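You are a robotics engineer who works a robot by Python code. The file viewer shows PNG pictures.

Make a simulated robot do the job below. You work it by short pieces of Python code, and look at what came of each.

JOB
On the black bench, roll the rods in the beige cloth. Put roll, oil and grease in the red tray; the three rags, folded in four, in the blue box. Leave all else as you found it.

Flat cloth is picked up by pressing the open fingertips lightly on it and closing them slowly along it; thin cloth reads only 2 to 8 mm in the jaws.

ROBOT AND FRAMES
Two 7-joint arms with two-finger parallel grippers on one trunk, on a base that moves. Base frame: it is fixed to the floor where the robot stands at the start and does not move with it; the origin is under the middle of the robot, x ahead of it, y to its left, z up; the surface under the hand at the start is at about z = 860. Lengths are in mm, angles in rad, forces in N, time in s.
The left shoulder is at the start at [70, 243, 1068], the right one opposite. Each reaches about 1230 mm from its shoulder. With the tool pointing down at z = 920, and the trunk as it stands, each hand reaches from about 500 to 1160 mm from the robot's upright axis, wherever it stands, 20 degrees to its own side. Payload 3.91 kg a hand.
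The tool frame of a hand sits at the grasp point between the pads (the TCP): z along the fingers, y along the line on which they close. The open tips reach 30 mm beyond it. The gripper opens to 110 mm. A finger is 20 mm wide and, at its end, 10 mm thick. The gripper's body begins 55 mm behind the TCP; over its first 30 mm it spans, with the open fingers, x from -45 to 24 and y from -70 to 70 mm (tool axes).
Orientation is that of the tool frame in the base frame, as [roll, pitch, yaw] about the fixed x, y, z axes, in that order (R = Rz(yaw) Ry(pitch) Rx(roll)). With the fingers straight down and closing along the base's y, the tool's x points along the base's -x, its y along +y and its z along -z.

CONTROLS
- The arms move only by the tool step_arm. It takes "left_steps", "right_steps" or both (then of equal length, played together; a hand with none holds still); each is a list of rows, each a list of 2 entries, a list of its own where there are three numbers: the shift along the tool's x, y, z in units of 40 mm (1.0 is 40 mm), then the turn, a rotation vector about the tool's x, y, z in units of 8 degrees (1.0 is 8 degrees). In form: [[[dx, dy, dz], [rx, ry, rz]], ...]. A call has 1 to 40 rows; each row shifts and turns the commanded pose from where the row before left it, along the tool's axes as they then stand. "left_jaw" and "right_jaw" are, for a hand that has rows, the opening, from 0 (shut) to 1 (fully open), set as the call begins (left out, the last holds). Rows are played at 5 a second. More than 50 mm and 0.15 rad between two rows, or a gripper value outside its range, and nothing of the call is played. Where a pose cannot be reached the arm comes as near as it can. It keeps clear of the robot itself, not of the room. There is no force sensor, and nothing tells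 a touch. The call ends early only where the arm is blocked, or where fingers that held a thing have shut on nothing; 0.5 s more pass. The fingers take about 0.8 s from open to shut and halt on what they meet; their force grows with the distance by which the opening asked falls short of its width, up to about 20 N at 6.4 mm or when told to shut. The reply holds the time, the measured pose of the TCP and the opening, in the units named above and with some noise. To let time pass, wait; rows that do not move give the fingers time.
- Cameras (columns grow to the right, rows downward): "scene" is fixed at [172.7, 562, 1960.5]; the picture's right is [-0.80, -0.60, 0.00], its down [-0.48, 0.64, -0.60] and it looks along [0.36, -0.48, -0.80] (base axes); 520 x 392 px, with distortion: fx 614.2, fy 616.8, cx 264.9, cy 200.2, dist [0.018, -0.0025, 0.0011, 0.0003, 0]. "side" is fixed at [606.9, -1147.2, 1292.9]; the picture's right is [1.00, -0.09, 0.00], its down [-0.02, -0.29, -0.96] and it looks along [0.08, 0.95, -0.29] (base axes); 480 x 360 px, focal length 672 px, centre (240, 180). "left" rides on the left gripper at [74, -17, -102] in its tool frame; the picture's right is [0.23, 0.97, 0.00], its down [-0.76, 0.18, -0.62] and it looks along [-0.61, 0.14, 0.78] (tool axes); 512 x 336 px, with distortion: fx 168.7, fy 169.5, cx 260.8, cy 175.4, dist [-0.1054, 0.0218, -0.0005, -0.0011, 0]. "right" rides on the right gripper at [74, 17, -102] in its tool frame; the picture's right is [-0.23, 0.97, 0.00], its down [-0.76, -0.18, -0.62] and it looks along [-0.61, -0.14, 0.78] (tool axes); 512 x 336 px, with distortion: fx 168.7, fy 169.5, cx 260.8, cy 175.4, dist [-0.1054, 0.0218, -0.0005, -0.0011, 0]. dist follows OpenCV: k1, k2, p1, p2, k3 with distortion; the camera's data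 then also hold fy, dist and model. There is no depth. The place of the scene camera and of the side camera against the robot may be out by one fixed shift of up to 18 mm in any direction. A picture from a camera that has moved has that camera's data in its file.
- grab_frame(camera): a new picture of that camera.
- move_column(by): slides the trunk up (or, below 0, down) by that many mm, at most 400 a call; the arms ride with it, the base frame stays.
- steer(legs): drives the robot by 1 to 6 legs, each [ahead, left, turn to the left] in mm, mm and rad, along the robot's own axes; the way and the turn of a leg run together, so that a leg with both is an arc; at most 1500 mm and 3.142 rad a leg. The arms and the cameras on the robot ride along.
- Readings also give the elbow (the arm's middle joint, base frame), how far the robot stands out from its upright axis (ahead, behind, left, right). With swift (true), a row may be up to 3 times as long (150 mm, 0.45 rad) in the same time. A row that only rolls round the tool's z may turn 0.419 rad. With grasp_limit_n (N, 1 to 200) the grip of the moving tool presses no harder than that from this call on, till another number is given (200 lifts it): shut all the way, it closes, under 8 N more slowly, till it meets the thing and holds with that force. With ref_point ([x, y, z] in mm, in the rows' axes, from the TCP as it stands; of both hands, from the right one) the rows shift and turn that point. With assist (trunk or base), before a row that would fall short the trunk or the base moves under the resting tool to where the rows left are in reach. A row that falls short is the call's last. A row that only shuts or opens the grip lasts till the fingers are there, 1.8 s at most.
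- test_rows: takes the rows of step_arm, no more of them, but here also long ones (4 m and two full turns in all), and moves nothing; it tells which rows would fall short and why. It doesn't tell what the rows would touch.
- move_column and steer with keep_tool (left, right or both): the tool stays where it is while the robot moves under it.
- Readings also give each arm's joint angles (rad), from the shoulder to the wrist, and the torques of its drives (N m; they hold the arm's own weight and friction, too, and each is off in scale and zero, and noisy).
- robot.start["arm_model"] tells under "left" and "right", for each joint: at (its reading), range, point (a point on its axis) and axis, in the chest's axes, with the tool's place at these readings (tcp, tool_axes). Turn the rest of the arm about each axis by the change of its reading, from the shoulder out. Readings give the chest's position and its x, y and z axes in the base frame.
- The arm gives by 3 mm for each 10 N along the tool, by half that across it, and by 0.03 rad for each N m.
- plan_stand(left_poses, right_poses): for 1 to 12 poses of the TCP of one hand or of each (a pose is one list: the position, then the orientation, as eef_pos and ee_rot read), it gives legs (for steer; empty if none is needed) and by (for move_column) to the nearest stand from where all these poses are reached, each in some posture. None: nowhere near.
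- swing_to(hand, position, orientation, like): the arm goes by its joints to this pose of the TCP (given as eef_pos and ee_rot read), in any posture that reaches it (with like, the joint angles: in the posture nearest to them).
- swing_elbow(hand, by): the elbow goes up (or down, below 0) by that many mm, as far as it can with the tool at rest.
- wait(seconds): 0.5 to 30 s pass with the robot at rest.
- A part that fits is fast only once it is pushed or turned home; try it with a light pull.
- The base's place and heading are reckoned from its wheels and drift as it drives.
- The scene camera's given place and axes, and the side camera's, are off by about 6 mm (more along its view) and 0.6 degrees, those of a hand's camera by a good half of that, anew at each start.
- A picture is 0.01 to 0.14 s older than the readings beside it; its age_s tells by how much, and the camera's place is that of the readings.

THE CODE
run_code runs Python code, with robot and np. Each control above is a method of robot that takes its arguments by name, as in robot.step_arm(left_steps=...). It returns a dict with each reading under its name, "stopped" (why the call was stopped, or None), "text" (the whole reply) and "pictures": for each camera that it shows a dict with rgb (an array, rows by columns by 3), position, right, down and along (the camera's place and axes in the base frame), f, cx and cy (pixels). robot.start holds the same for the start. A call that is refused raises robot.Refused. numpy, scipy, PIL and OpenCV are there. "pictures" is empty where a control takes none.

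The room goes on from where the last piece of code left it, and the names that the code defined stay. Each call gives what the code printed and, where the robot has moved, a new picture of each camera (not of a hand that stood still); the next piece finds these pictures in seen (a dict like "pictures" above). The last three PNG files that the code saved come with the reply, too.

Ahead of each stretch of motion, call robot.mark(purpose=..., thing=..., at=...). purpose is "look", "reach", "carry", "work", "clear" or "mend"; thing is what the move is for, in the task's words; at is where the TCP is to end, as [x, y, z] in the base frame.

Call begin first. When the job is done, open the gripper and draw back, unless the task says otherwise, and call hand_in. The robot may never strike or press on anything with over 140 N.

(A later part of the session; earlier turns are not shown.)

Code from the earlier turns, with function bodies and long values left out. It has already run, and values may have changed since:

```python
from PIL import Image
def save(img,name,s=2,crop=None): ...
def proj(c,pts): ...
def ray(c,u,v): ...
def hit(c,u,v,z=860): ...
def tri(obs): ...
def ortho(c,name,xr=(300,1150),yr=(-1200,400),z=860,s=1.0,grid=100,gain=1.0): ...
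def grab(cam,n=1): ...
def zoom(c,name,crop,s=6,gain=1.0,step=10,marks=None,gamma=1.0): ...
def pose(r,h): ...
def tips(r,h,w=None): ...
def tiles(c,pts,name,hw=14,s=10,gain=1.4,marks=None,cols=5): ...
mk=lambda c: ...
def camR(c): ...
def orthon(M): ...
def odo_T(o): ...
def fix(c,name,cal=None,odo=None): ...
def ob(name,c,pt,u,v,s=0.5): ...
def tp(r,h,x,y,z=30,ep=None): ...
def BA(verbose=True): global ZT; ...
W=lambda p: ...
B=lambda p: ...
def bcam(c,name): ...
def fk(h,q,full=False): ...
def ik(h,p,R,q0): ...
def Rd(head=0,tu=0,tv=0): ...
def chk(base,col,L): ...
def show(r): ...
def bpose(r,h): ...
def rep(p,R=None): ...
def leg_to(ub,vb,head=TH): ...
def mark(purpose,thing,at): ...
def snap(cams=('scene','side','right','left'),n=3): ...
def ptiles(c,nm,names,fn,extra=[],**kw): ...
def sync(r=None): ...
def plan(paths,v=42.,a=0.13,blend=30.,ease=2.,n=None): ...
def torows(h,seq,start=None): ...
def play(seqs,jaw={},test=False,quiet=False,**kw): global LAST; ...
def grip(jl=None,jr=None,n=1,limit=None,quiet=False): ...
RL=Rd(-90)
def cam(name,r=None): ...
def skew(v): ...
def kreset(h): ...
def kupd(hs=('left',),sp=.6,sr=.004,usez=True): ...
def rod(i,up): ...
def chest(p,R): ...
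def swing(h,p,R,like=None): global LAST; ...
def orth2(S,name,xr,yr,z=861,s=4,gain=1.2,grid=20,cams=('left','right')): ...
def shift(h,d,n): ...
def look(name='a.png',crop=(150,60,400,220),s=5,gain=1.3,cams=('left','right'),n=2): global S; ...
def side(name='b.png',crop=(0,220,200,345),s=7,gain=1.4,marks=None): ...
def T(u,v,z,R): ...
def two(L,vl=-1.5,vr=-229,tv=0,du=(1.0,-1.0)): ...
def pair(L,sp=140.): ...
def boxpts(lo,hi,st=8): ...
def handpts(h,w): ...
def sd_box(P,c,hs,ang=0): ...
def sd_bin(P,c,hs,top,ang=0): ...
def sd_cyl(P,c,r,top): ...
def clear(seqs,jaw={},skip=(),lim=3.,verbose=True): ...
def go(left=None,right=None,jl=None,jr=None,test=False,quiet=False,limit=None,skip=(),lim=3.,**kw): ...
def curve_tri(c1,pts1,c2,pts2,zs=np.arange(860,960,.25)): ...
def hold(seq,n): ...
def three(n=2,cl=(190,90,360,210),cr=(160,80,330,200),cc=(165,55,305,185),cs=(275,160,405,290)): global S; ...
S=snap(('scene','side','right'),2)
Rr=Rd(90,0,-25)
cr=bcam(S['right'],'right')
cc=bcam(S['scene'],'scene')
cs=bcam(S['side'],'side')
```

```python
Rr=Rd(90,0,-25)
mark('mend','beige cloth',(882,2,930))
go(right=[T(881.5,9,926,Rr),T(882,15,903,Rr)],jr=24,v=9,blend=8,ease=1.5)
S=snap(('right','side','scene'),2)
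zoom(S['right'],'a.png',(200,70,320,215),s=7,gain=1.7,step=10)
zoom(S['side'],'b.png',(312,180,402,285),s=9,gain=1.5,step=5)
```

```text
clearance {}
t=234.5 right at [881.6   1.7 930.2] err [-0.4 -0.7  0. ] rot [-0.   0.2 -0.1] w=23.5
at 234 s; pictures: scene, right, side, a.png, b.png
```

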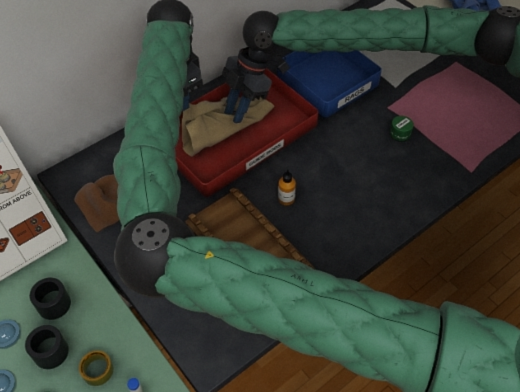

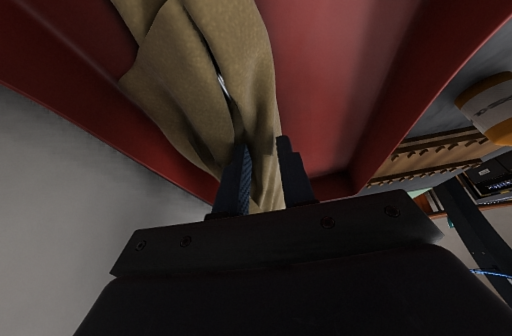

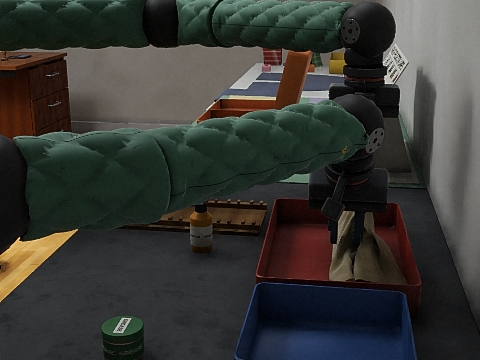

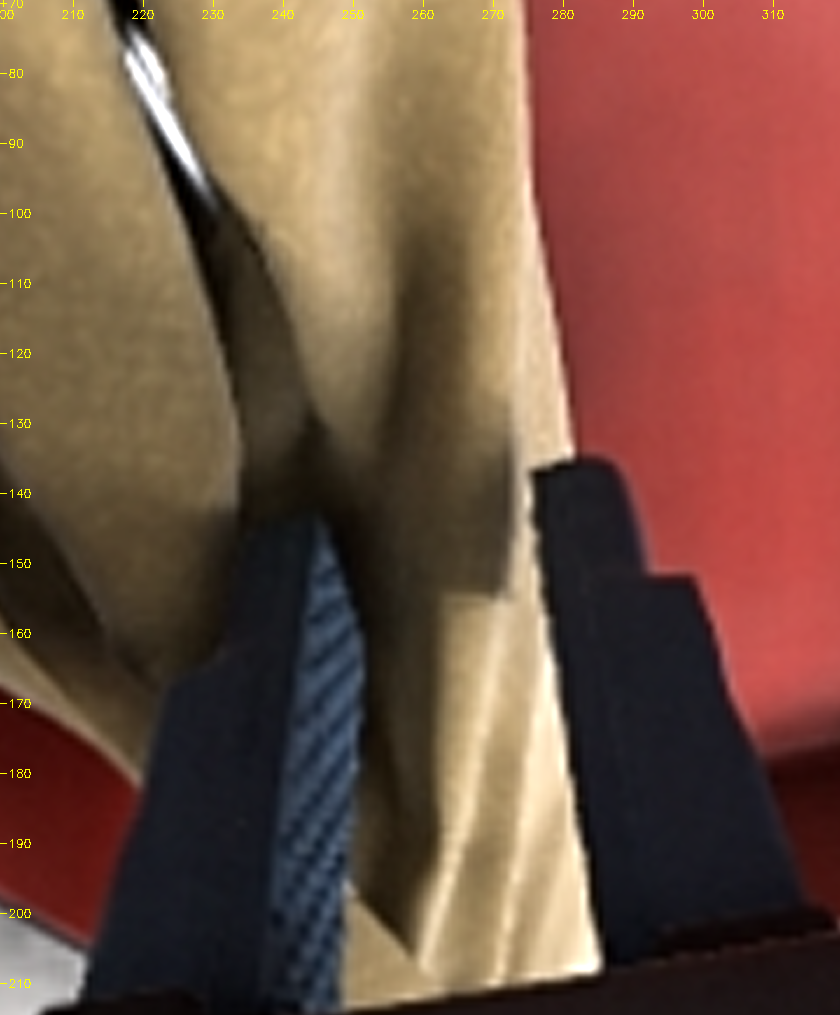

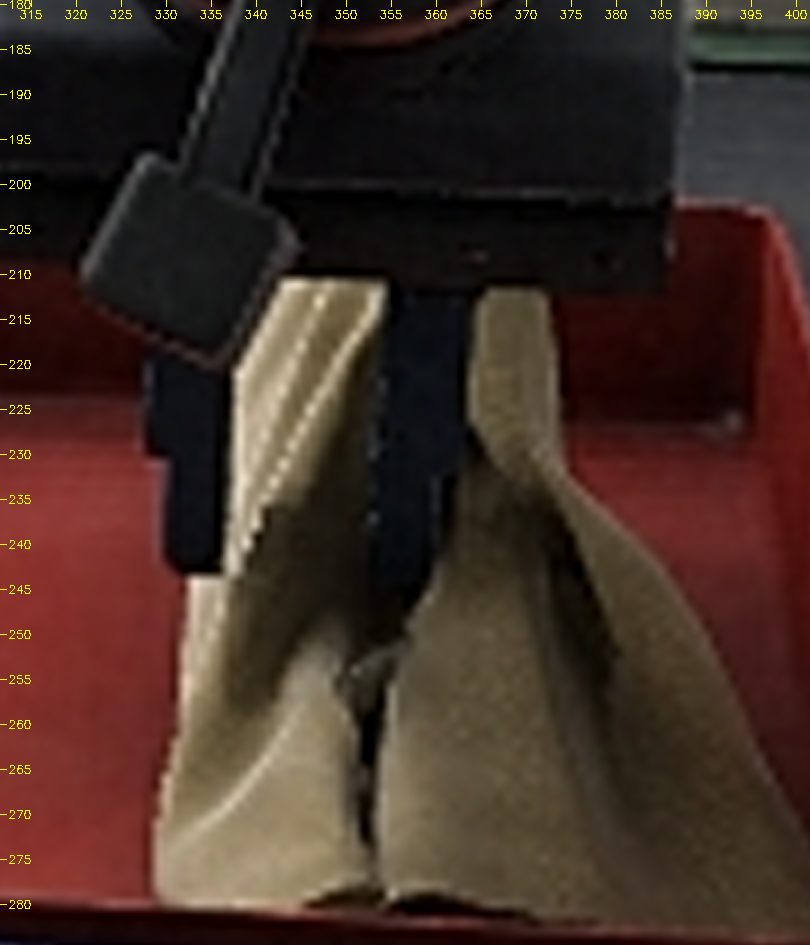

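```python
play({'right':hold(shift('right',(4,1,-2.5),6),1)},{'right':0},grasp_limit_n=7)
r=grip(jr=0,limit=200)
S=snap(('right','side','scene'),2)
zoom(S['right'],'a.png',(200,70,320,215),s=7,gain=1.7,step=10)
zoom(S['scene'],'c.png',(175,70,285,162),s=10,gain=1.9,step=5)
```

```text
t=237.2 right at [885.6   3.  928.5] err [-0.4 -0.4  0.8] rot [-0.  -0.3 -0. ] w=2.0
t=237.8 right at [886.1   3.2 928.6] err [ 0.1 -0.1  0.9] rot [-0.  -0.2  0. ] w=2.0
at 238 s; pictures: scene, right, side, a.png, c.png
```

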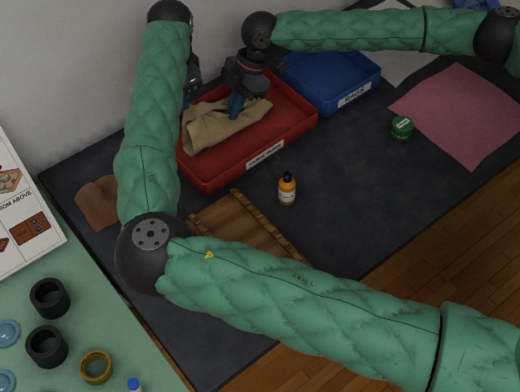

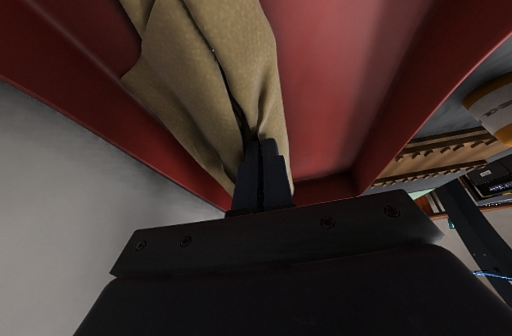

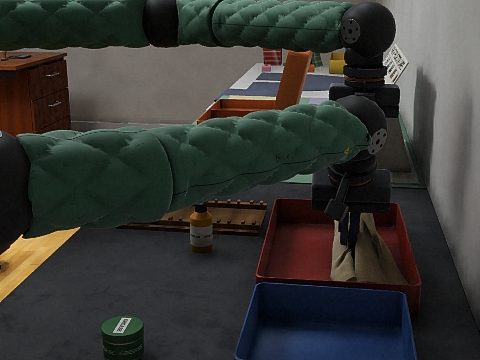

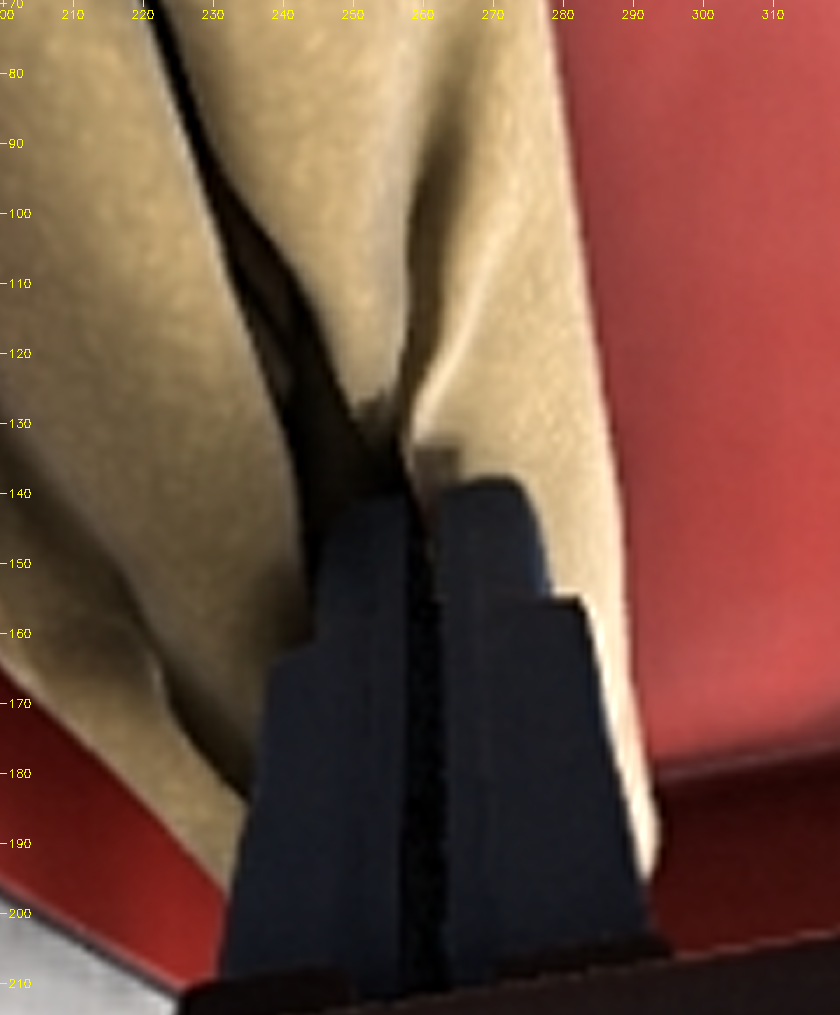

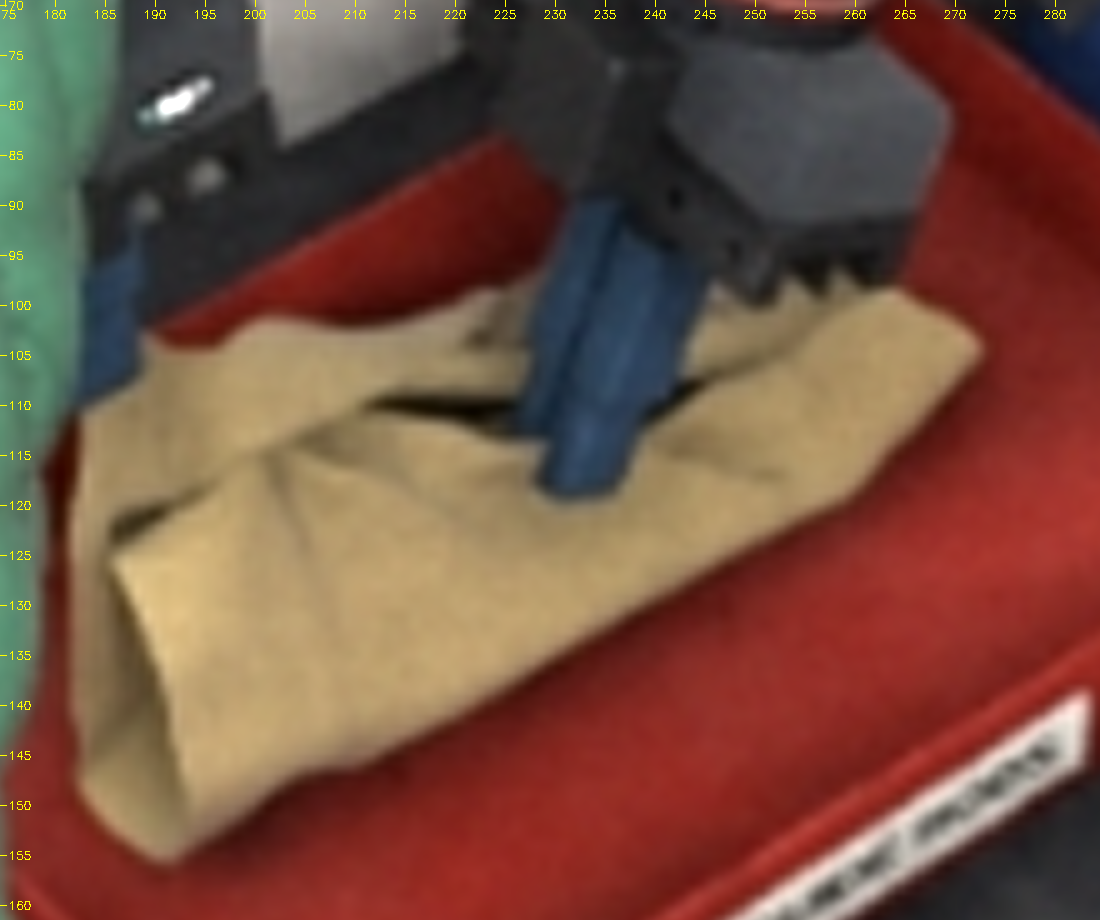

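```python
mark('mend','beige cloth',(860,-5,932))
go(left=[T(925,135,985,RL)],right=[T(860,8,905,Rr)],v=4,ease=1)
def three(n=2,cl=(190,80,350,205),cr=(180,70,340,215),cc=(165,55,295,175),cs=(290,160,420,290)):
    global S
    S=snap(n=n)
    ims=[zoom(S['left'],None,cl,s=900/(cl[2]-cl[0]),gain=1.6,step=10),zoom(S['right'],None,cr,s=900/(cr[2]-cr[0]),gain=1.7,step=10)]
    w=min(np.array(i).shape[1] for i in ims)
    Image.fromarray(np.vstack([np.array(i)[:,:w] for i in ims])).save('a.png')
    zoom(S['scene'],'c.png',cc,s=8,gain=1.8,step=10)
    zoom(S['side'],'b.png',cs,s=7,gain=1.6)
three()
```

```text
clearance {}
t=239.7 left at [ 924.5  134.  1013.8] err [-0.5 -1.  -1.2] rot [ 0.   0.3 -0.1] w=1.8
t=239.7 right at [860.5  -5.1 933.4] err [ 0.5 -0.5  1.2] rot [ 0.2 -0.3 -0.3] w=2.0
at 240 s; pictures: scene, right, left, side, a.png, c.png, b.png
```

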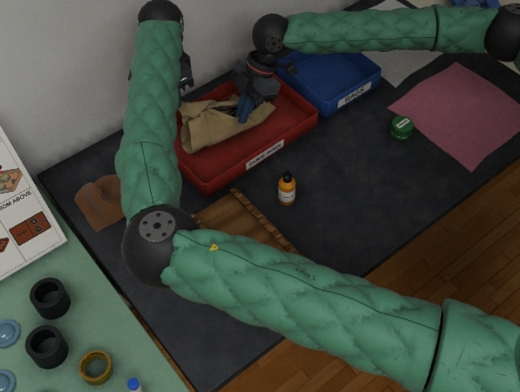

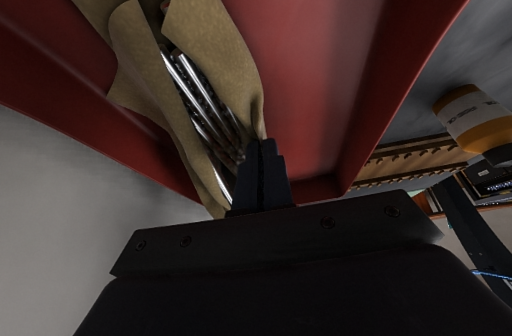

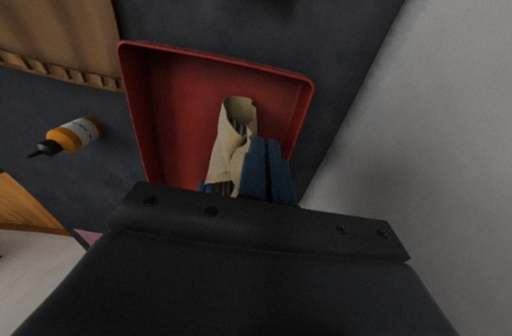

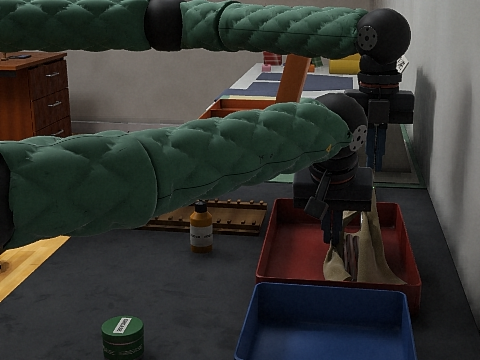

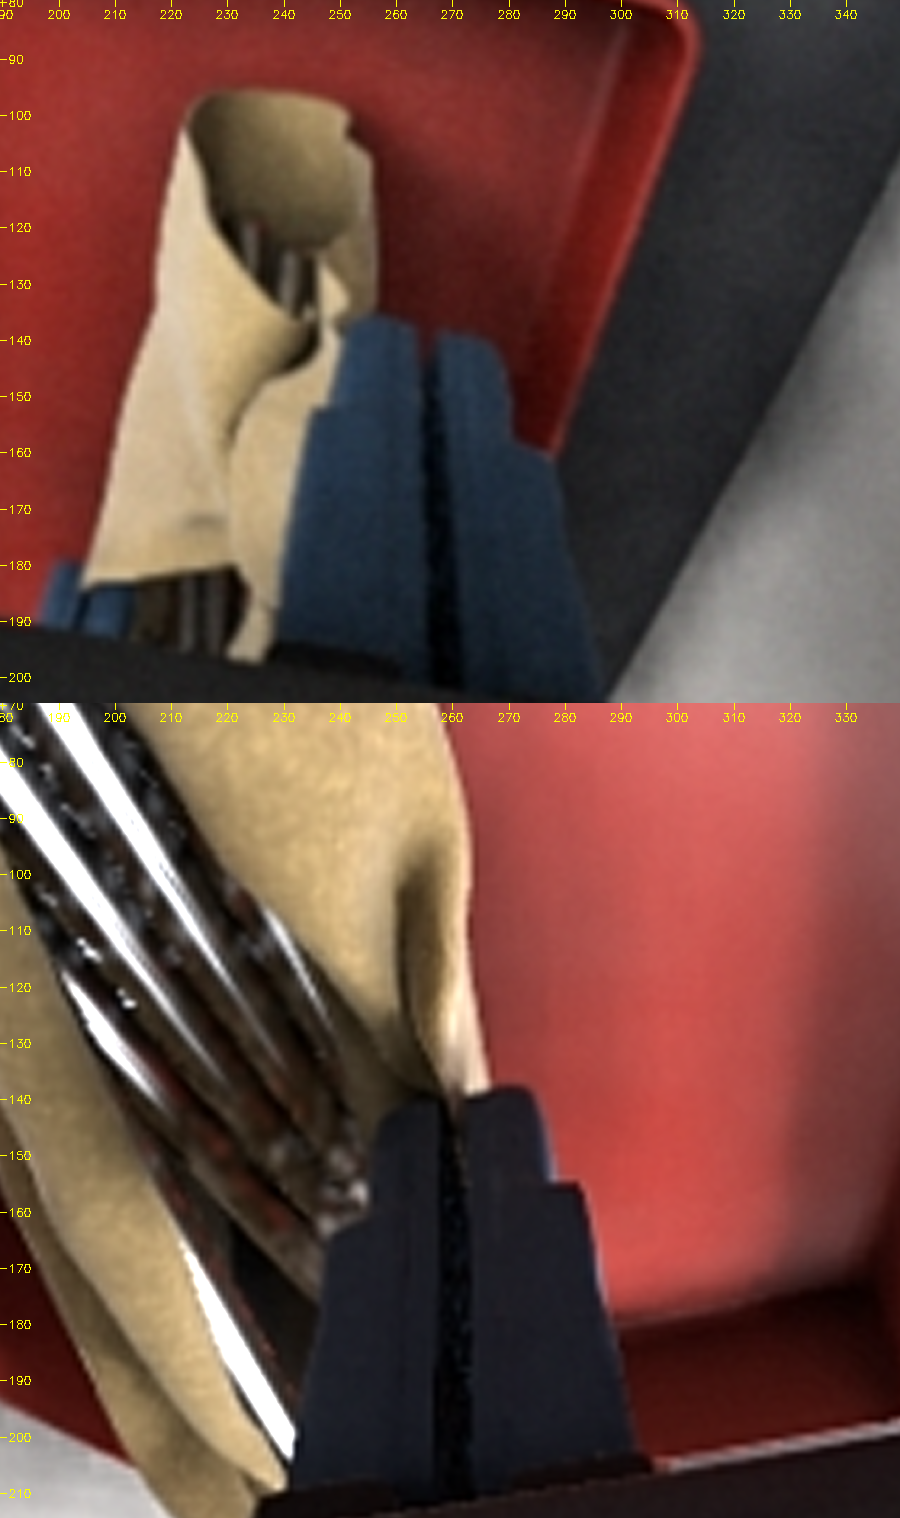

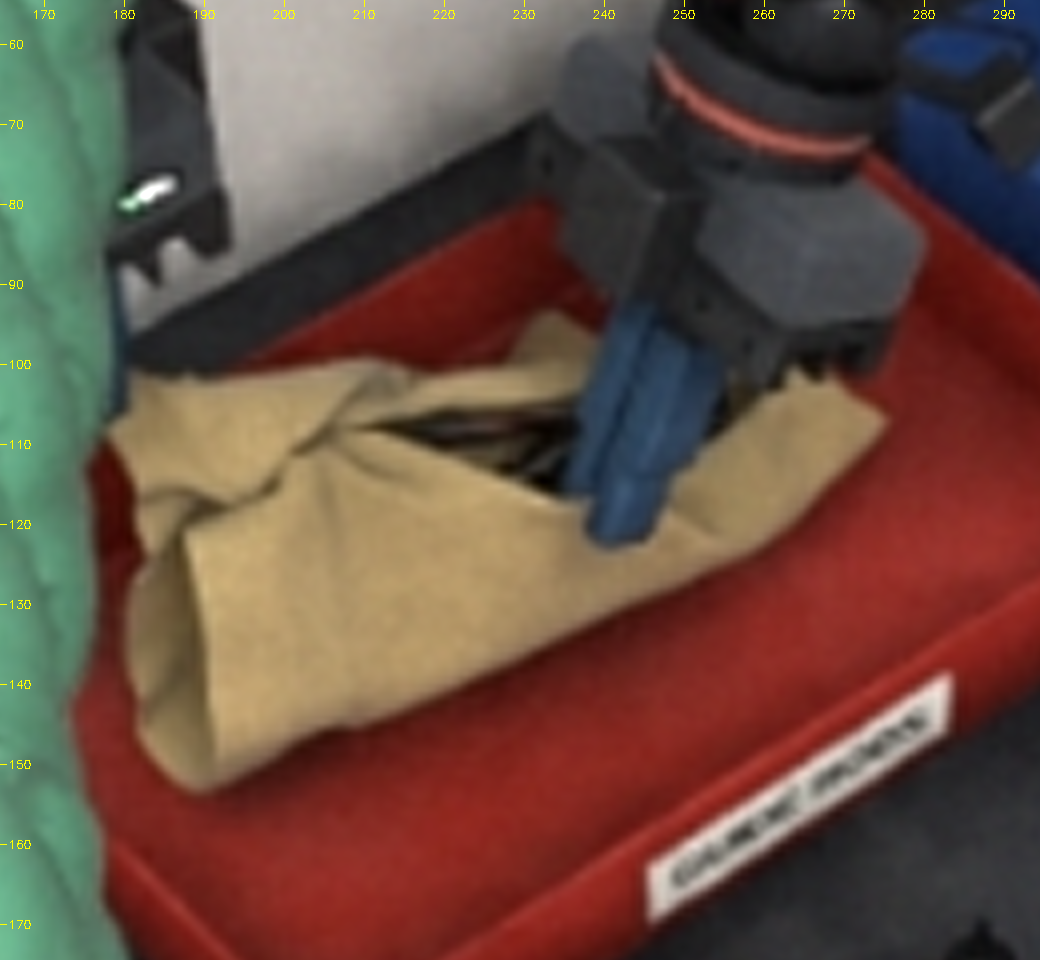

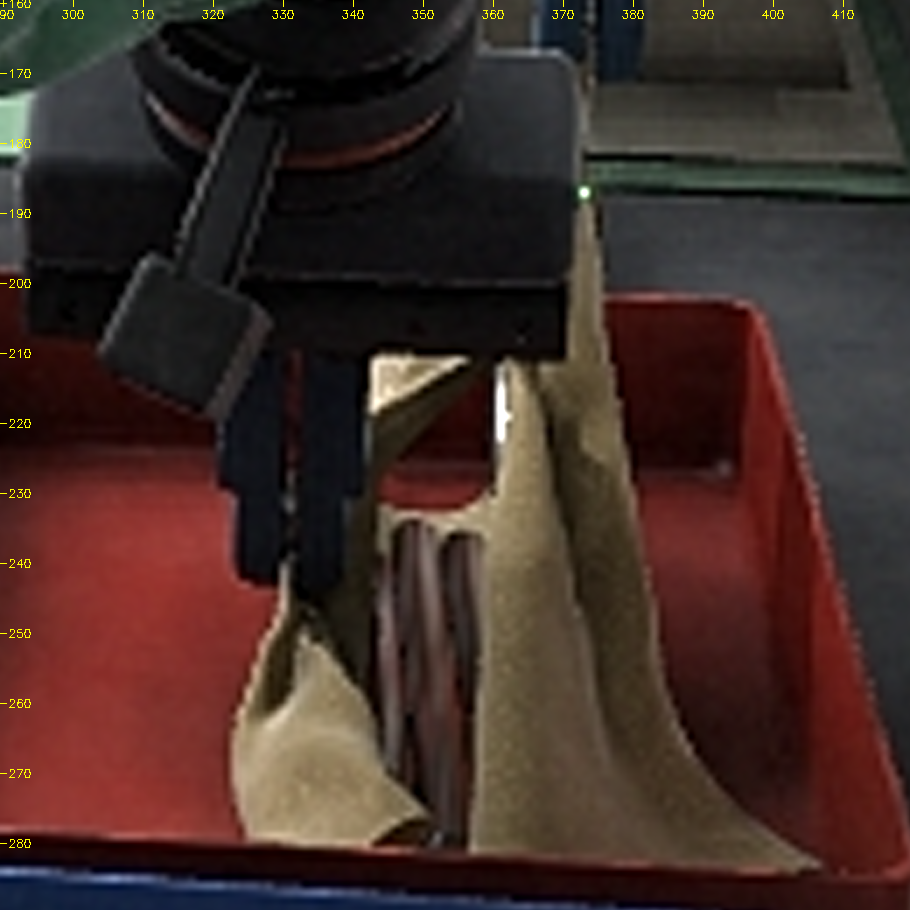

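```python
zoom(S['right'],'a.png',(100,0,280,225),s=6,gain=1.6,step=10,gamma=.8)
zoom(S['side'],'b.png',(335,195,385,285),s=13,gain=1.7,step=5,gamma=.8)
zoom(S['scene'],'c.png',(175,90,255,135),s=15,gain=2.0,step=5,gamma=.8)
```

```text
at 240 s; pictures: a.png, b.png, c.png
```

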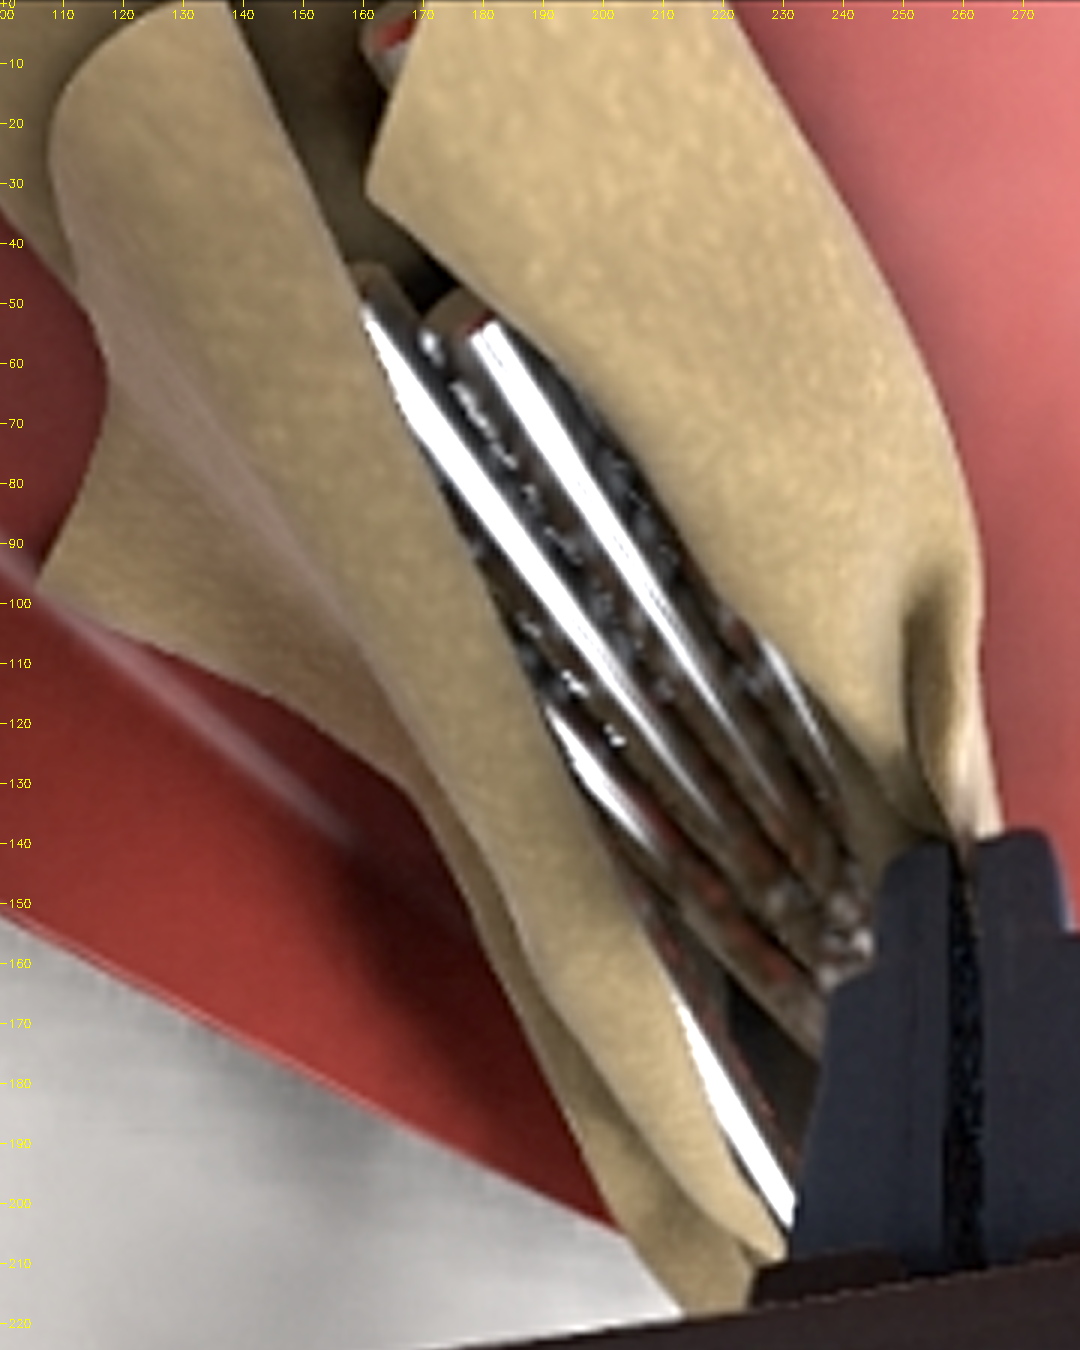

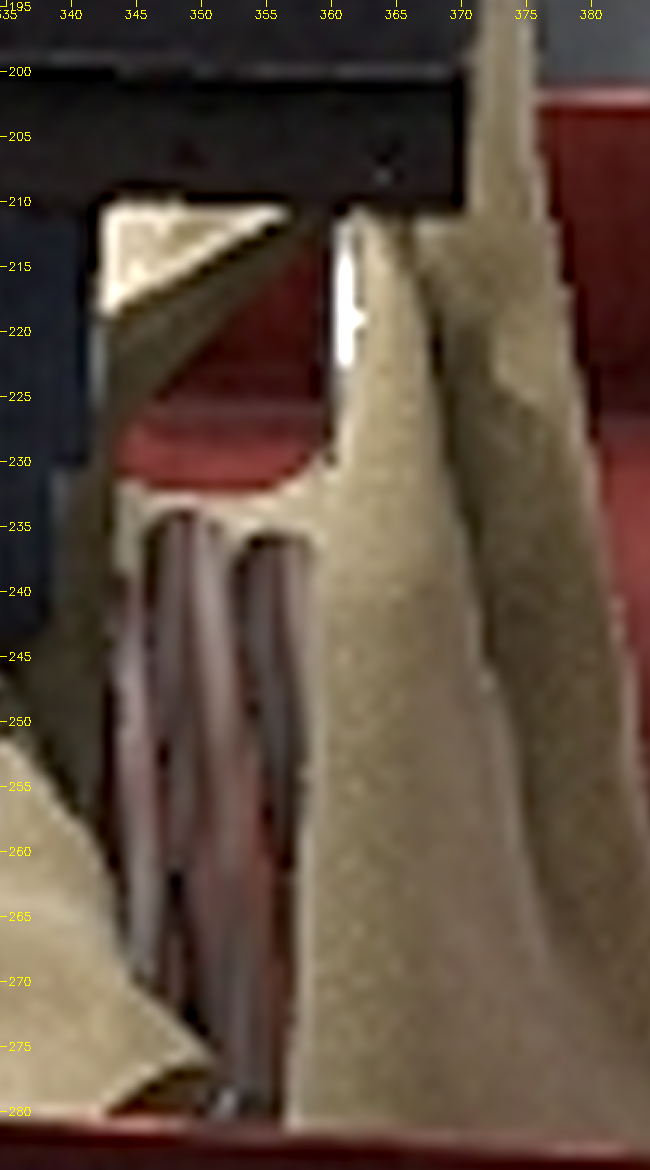

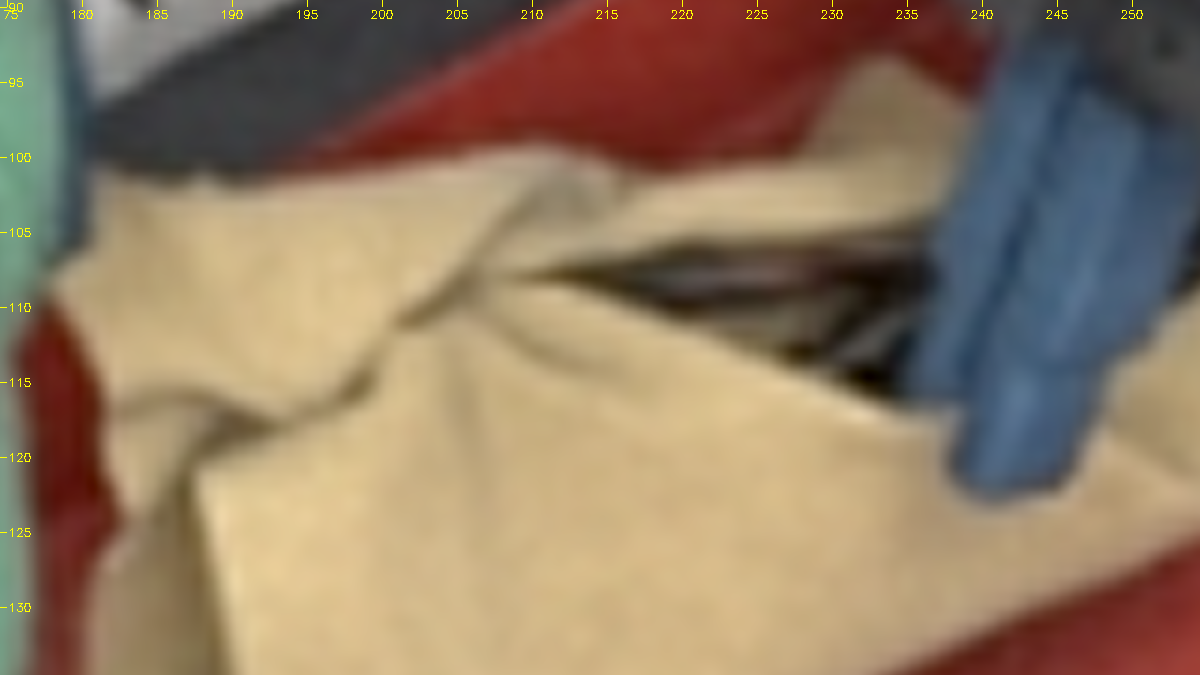

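```python
cr=bcam(S['right'],'right');cc=bcam(S['scene'],'scene');cs=bcam(S['side'],'side');cl=bcam(S['left'],'left')
from scipy.optimize import least_squares
def ray(c,u,v):
    d=hit(c,u,v,800)-c['position'];return c['position'],d/np.linalg.norm(d)
# tangent rays to the rod's near side
obs=[(cr,207,145),(cr,214,155),(cr,222,172),(cr,229,188),(cs,359.7,213),(cs,359.4,228),(cc,218,109.6),(cc,228,109),(cc,235,108.3)]
def res(x):
    p=np.array([x[0],0,x[1]]);a=np.array([x[2],1,x[3]]);a/=np.linalg.norm(a);o=[]
    for c,u,v in obs:
        q,d=ray(c,u,v);n=np.cross(d,a);n/=np.linalg.norm(n)
        if n[0]<0:n=-n
        o.append((p-q)@n-6)
    return o
r=least_squares(res,[906,912,0,.45]);print(r.x.round(3).tolist(),np.round(r.fun,1))
x=r.x;L=np.array([[x[0]+x[2]*v,v,x[1]+x[3]*v] for v in np.arange(-80,101,20)]);print(L)
zoom(S['right'],'a.png',(100,0,280,225),s=5,gain=1.6,step=10,gamma=.8,marks=proj(cr,L))
zoom(S['scene'],'c.png',(175,85,275,135),s=12,gain=2.0,step=5,gamma=.8,marks=proj(cc,L))
zoom(S['left'],'b.png',(190,90,280,200),s=9,gain=1.7,step=10,marks=proj(cl,L))
print('A corner',tri([(cr,160.5,32),(cs,351,276)]))
```

```text
Traceback (most recent call last):
  File "code95", line 5, in ray
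    d=hit(c,u,v,800)-c['position'];return c['position'],d/np.linalg.norm(d)
      ~~~^^^^^^^^^^^
  File "code2", line 23, in hit
    d=ray(c,u,v);return c['position']+d*(z-c['position'][2])/d[2]
  File "code95", line 5, in ray
    d=hit(c,u,v,800)-c['position'];return c['position'],d/np.linalg.norm(d)
      ~~~^^^^^^^^^^^
  File "code2", line 23, in hit
    d=ray(c,u,v);return c['position']+d*(z-c['position'][2])/d[2]
RecursionError: maximum recursion depth exceeded
at 240 s; pictures: none, as the robot has not moved
```

```python
import linecache
src=''.join(linecache.getlines('code2'))
exec(src[src.index('def ray('):src.index('def hit(')])
def rodres(x):
    p=np.array([x[0],0,x[1]]);a=np.array([x[2],1,x[3]]);a/=np.linalg.norm(a);o=[]
    for c,u,v in rodobs:
        q=c['position'];d=ray(c,u,v);n=np.cross(d,a);n/=np.linalg.norm(n)
        if n[0]<0:n=-n
        o.append((p-q)@n-6)
    return o
rodobs=obs
rr=least_squares(rodres,[906,912,0,.45]);print(rr.x.round(3).tolist(),np.round(rr.fun,1))
xx=rr.x;LL=np.array([[xx[0]+xx[2]*v,v,xx[1]+xx[3]*v] for v in np.arange(-80,101,20)]);print(LL)
zoom(S['right'],'a.png',(100,0,280,225),s=5,gain=1.6,step=10,gamma=.8,marks=proj(cr,LL))
zoom(S['scene'],'c.png',(175,85,275,135),s=12,gain=2.0,step=5,gamma=.8,marks=proj(cc,LL))
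zoom(S['left'],'b.png',(190,90,280,200),s=9,gain=1.7,step=10,marks=proj(cl,LL))
print('A corner',tri([(cr,160.5,32),(cs,351,276)]))
print([k for k in ('obs','res','L','x','r') if k in globals()], callable(globals().get('ob')), callable(globals().get('BA')))
```

```text
[910.732, 904.977, -0.055, 0.587] [-1.3  0.5  0.4 -0.2 -0.5  0.9 -0.2  0.4  0.1]
[[915.1 -80.  858. ]
 [914.  -60.  869.8]
 [912.9 -40.  881.5]
 [911.8 -20.  893.2]
 [910.7   0.  905. ]
 [909.6  20.  916.7]
 [908.5  40.  928.5]
 [907.4  60.  940.2]
 [906.3  80.  951.9]
 [905.2 100.  963.7]]
A corner (array([892.1, -84.5, 887.5]), [0.9624393912703612, 0.9624393912700638])
['obs', 'res', 'L', 'r'] True True
at 240 s; pictures: a.png, c.png, b.png
```

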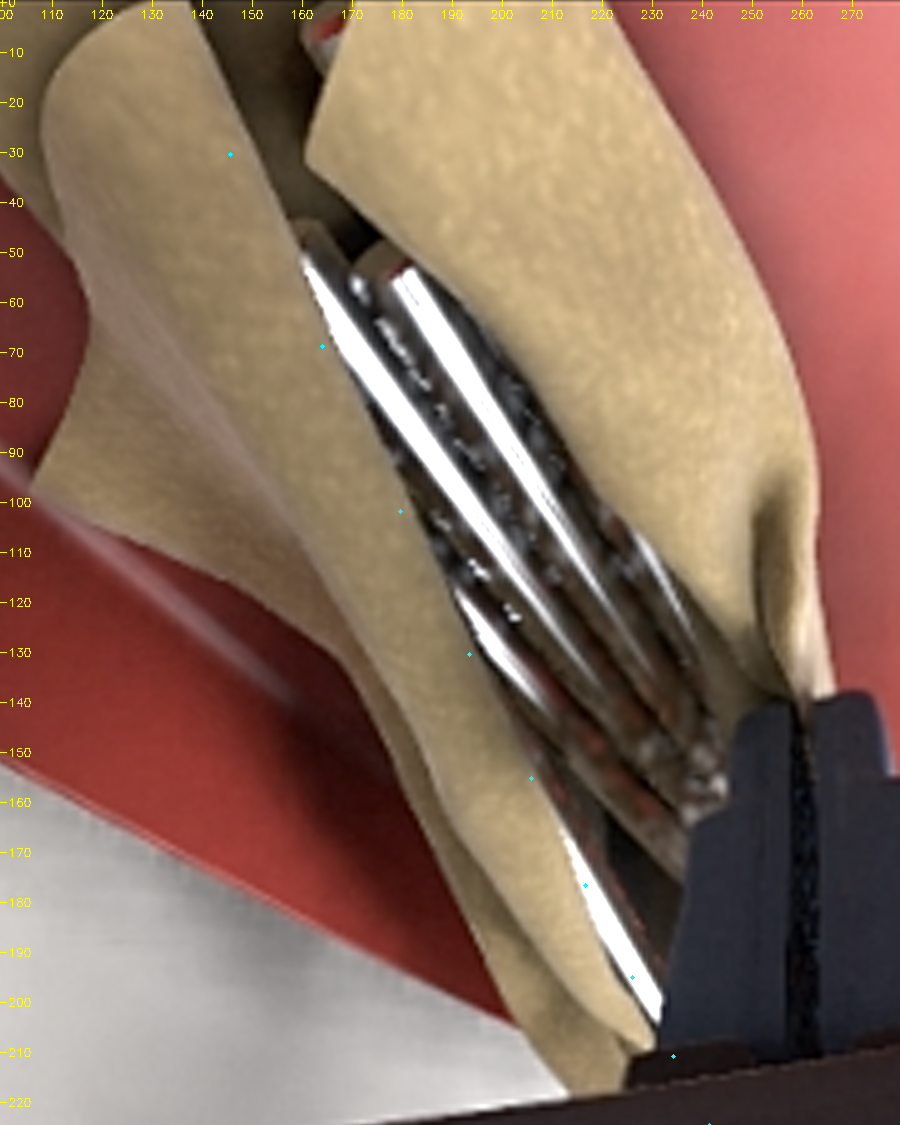

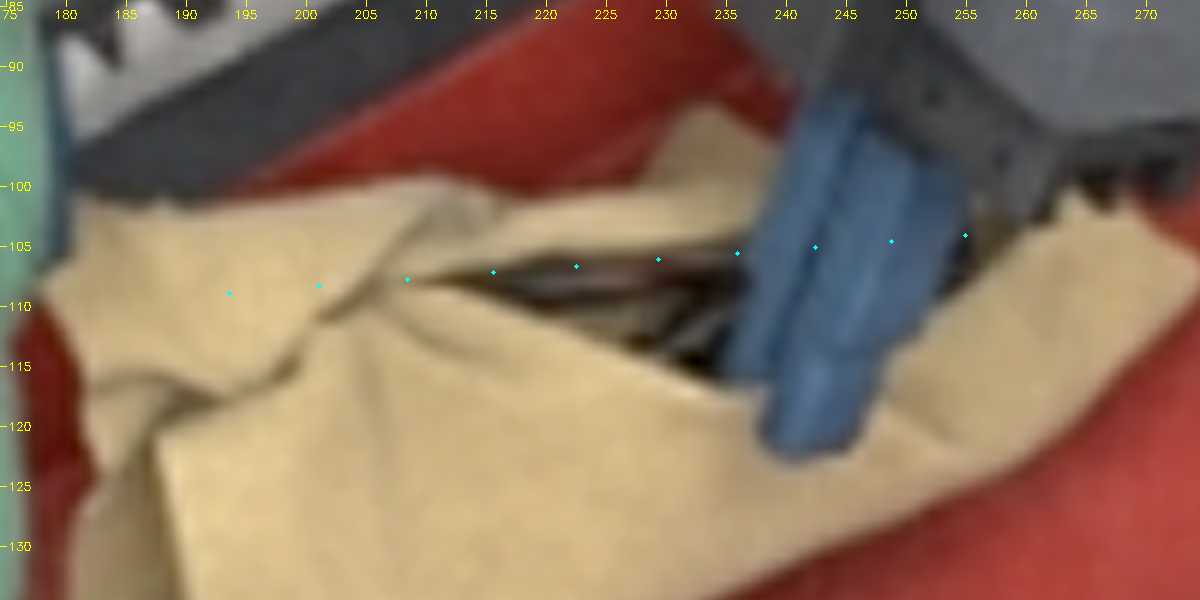

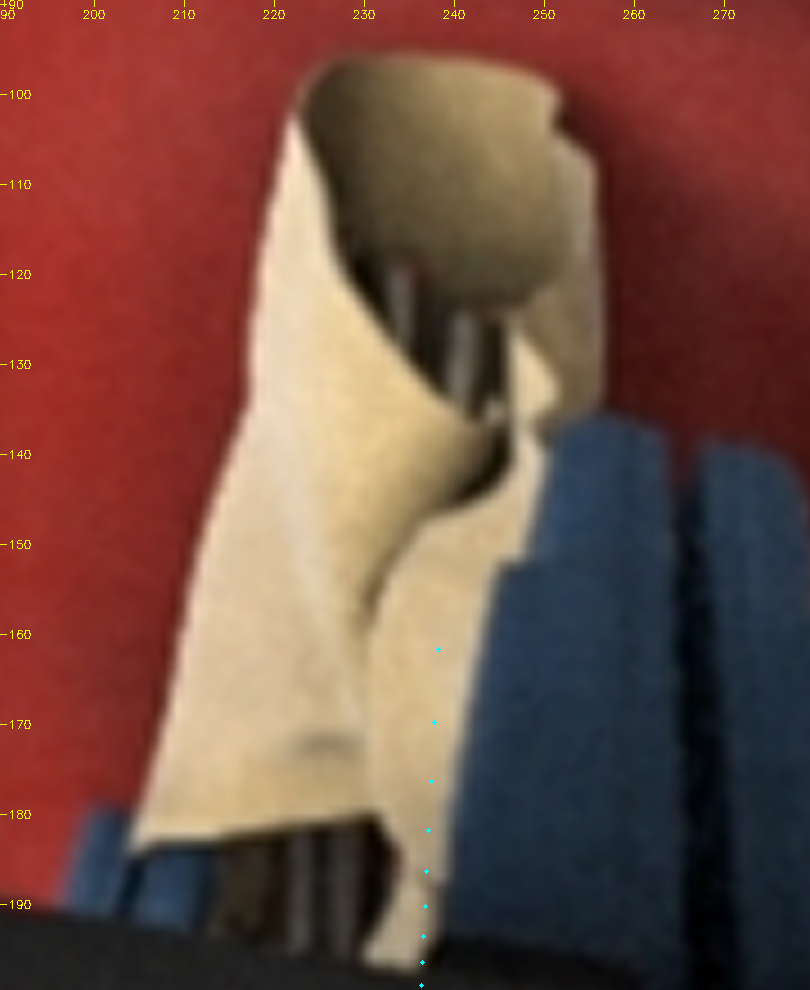

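```python
def Rrod(a,th):
    a=np.array(a,float);a/=np.linalg.norm(a);d0=np.array([0,a[2],-a[1]]);d0-=a*(d0@a);d0/=np.linalg.norm(d0);e=np.cross(d0,a);e*=np.sign(e[0])
    z=d0*np.cos(np.radians(th))+e*np.sin(np.radians(th));x=-a;return np.column_stack([x,np.cross(z,x),z])
Rg=Rrod([-.03,1,.52],38);print(Rg.round(2))
mark('mend','rod',(872,0,965))
go(left=[T(920,133,981,RL)],right=[T(853,9,900,Rr)],v=5,ease=1)
grip(jr=20,n=1,quiet=True)
go(right=[T(855,4,925,Rr),T(886,18,944,Rg)],v=14,a=.14,blend=12,ease=1.5)
three(cr=(170,60,350,215))
```

```text
[[ 0.  -0.8  0.6]
 [-0.9  0.3  0.4]
 [-0.5 -0.6 -0.7]]
clearance {}
t=241.0 left at [ 920.2  132.9 1010.6] err [ 0.2 -0.1 -0.4] rot [ 0.   0.3 -0.1] w=1.8
t=241.0 right at [853.6  -4.1 928.7] err [ 0.6 -0.4  1.5] rot [ 0.2 -0.3 -0.1] w=2.0
clearance {}
t=244.0 right at [867.2   6.6 966.3] err [-0.3 -0.   1.6] rot [ 0.   0.2 -0.1] w=20.0
at 245 s; pictures: scene, right, left, side, a.png, c.png, b.png
```

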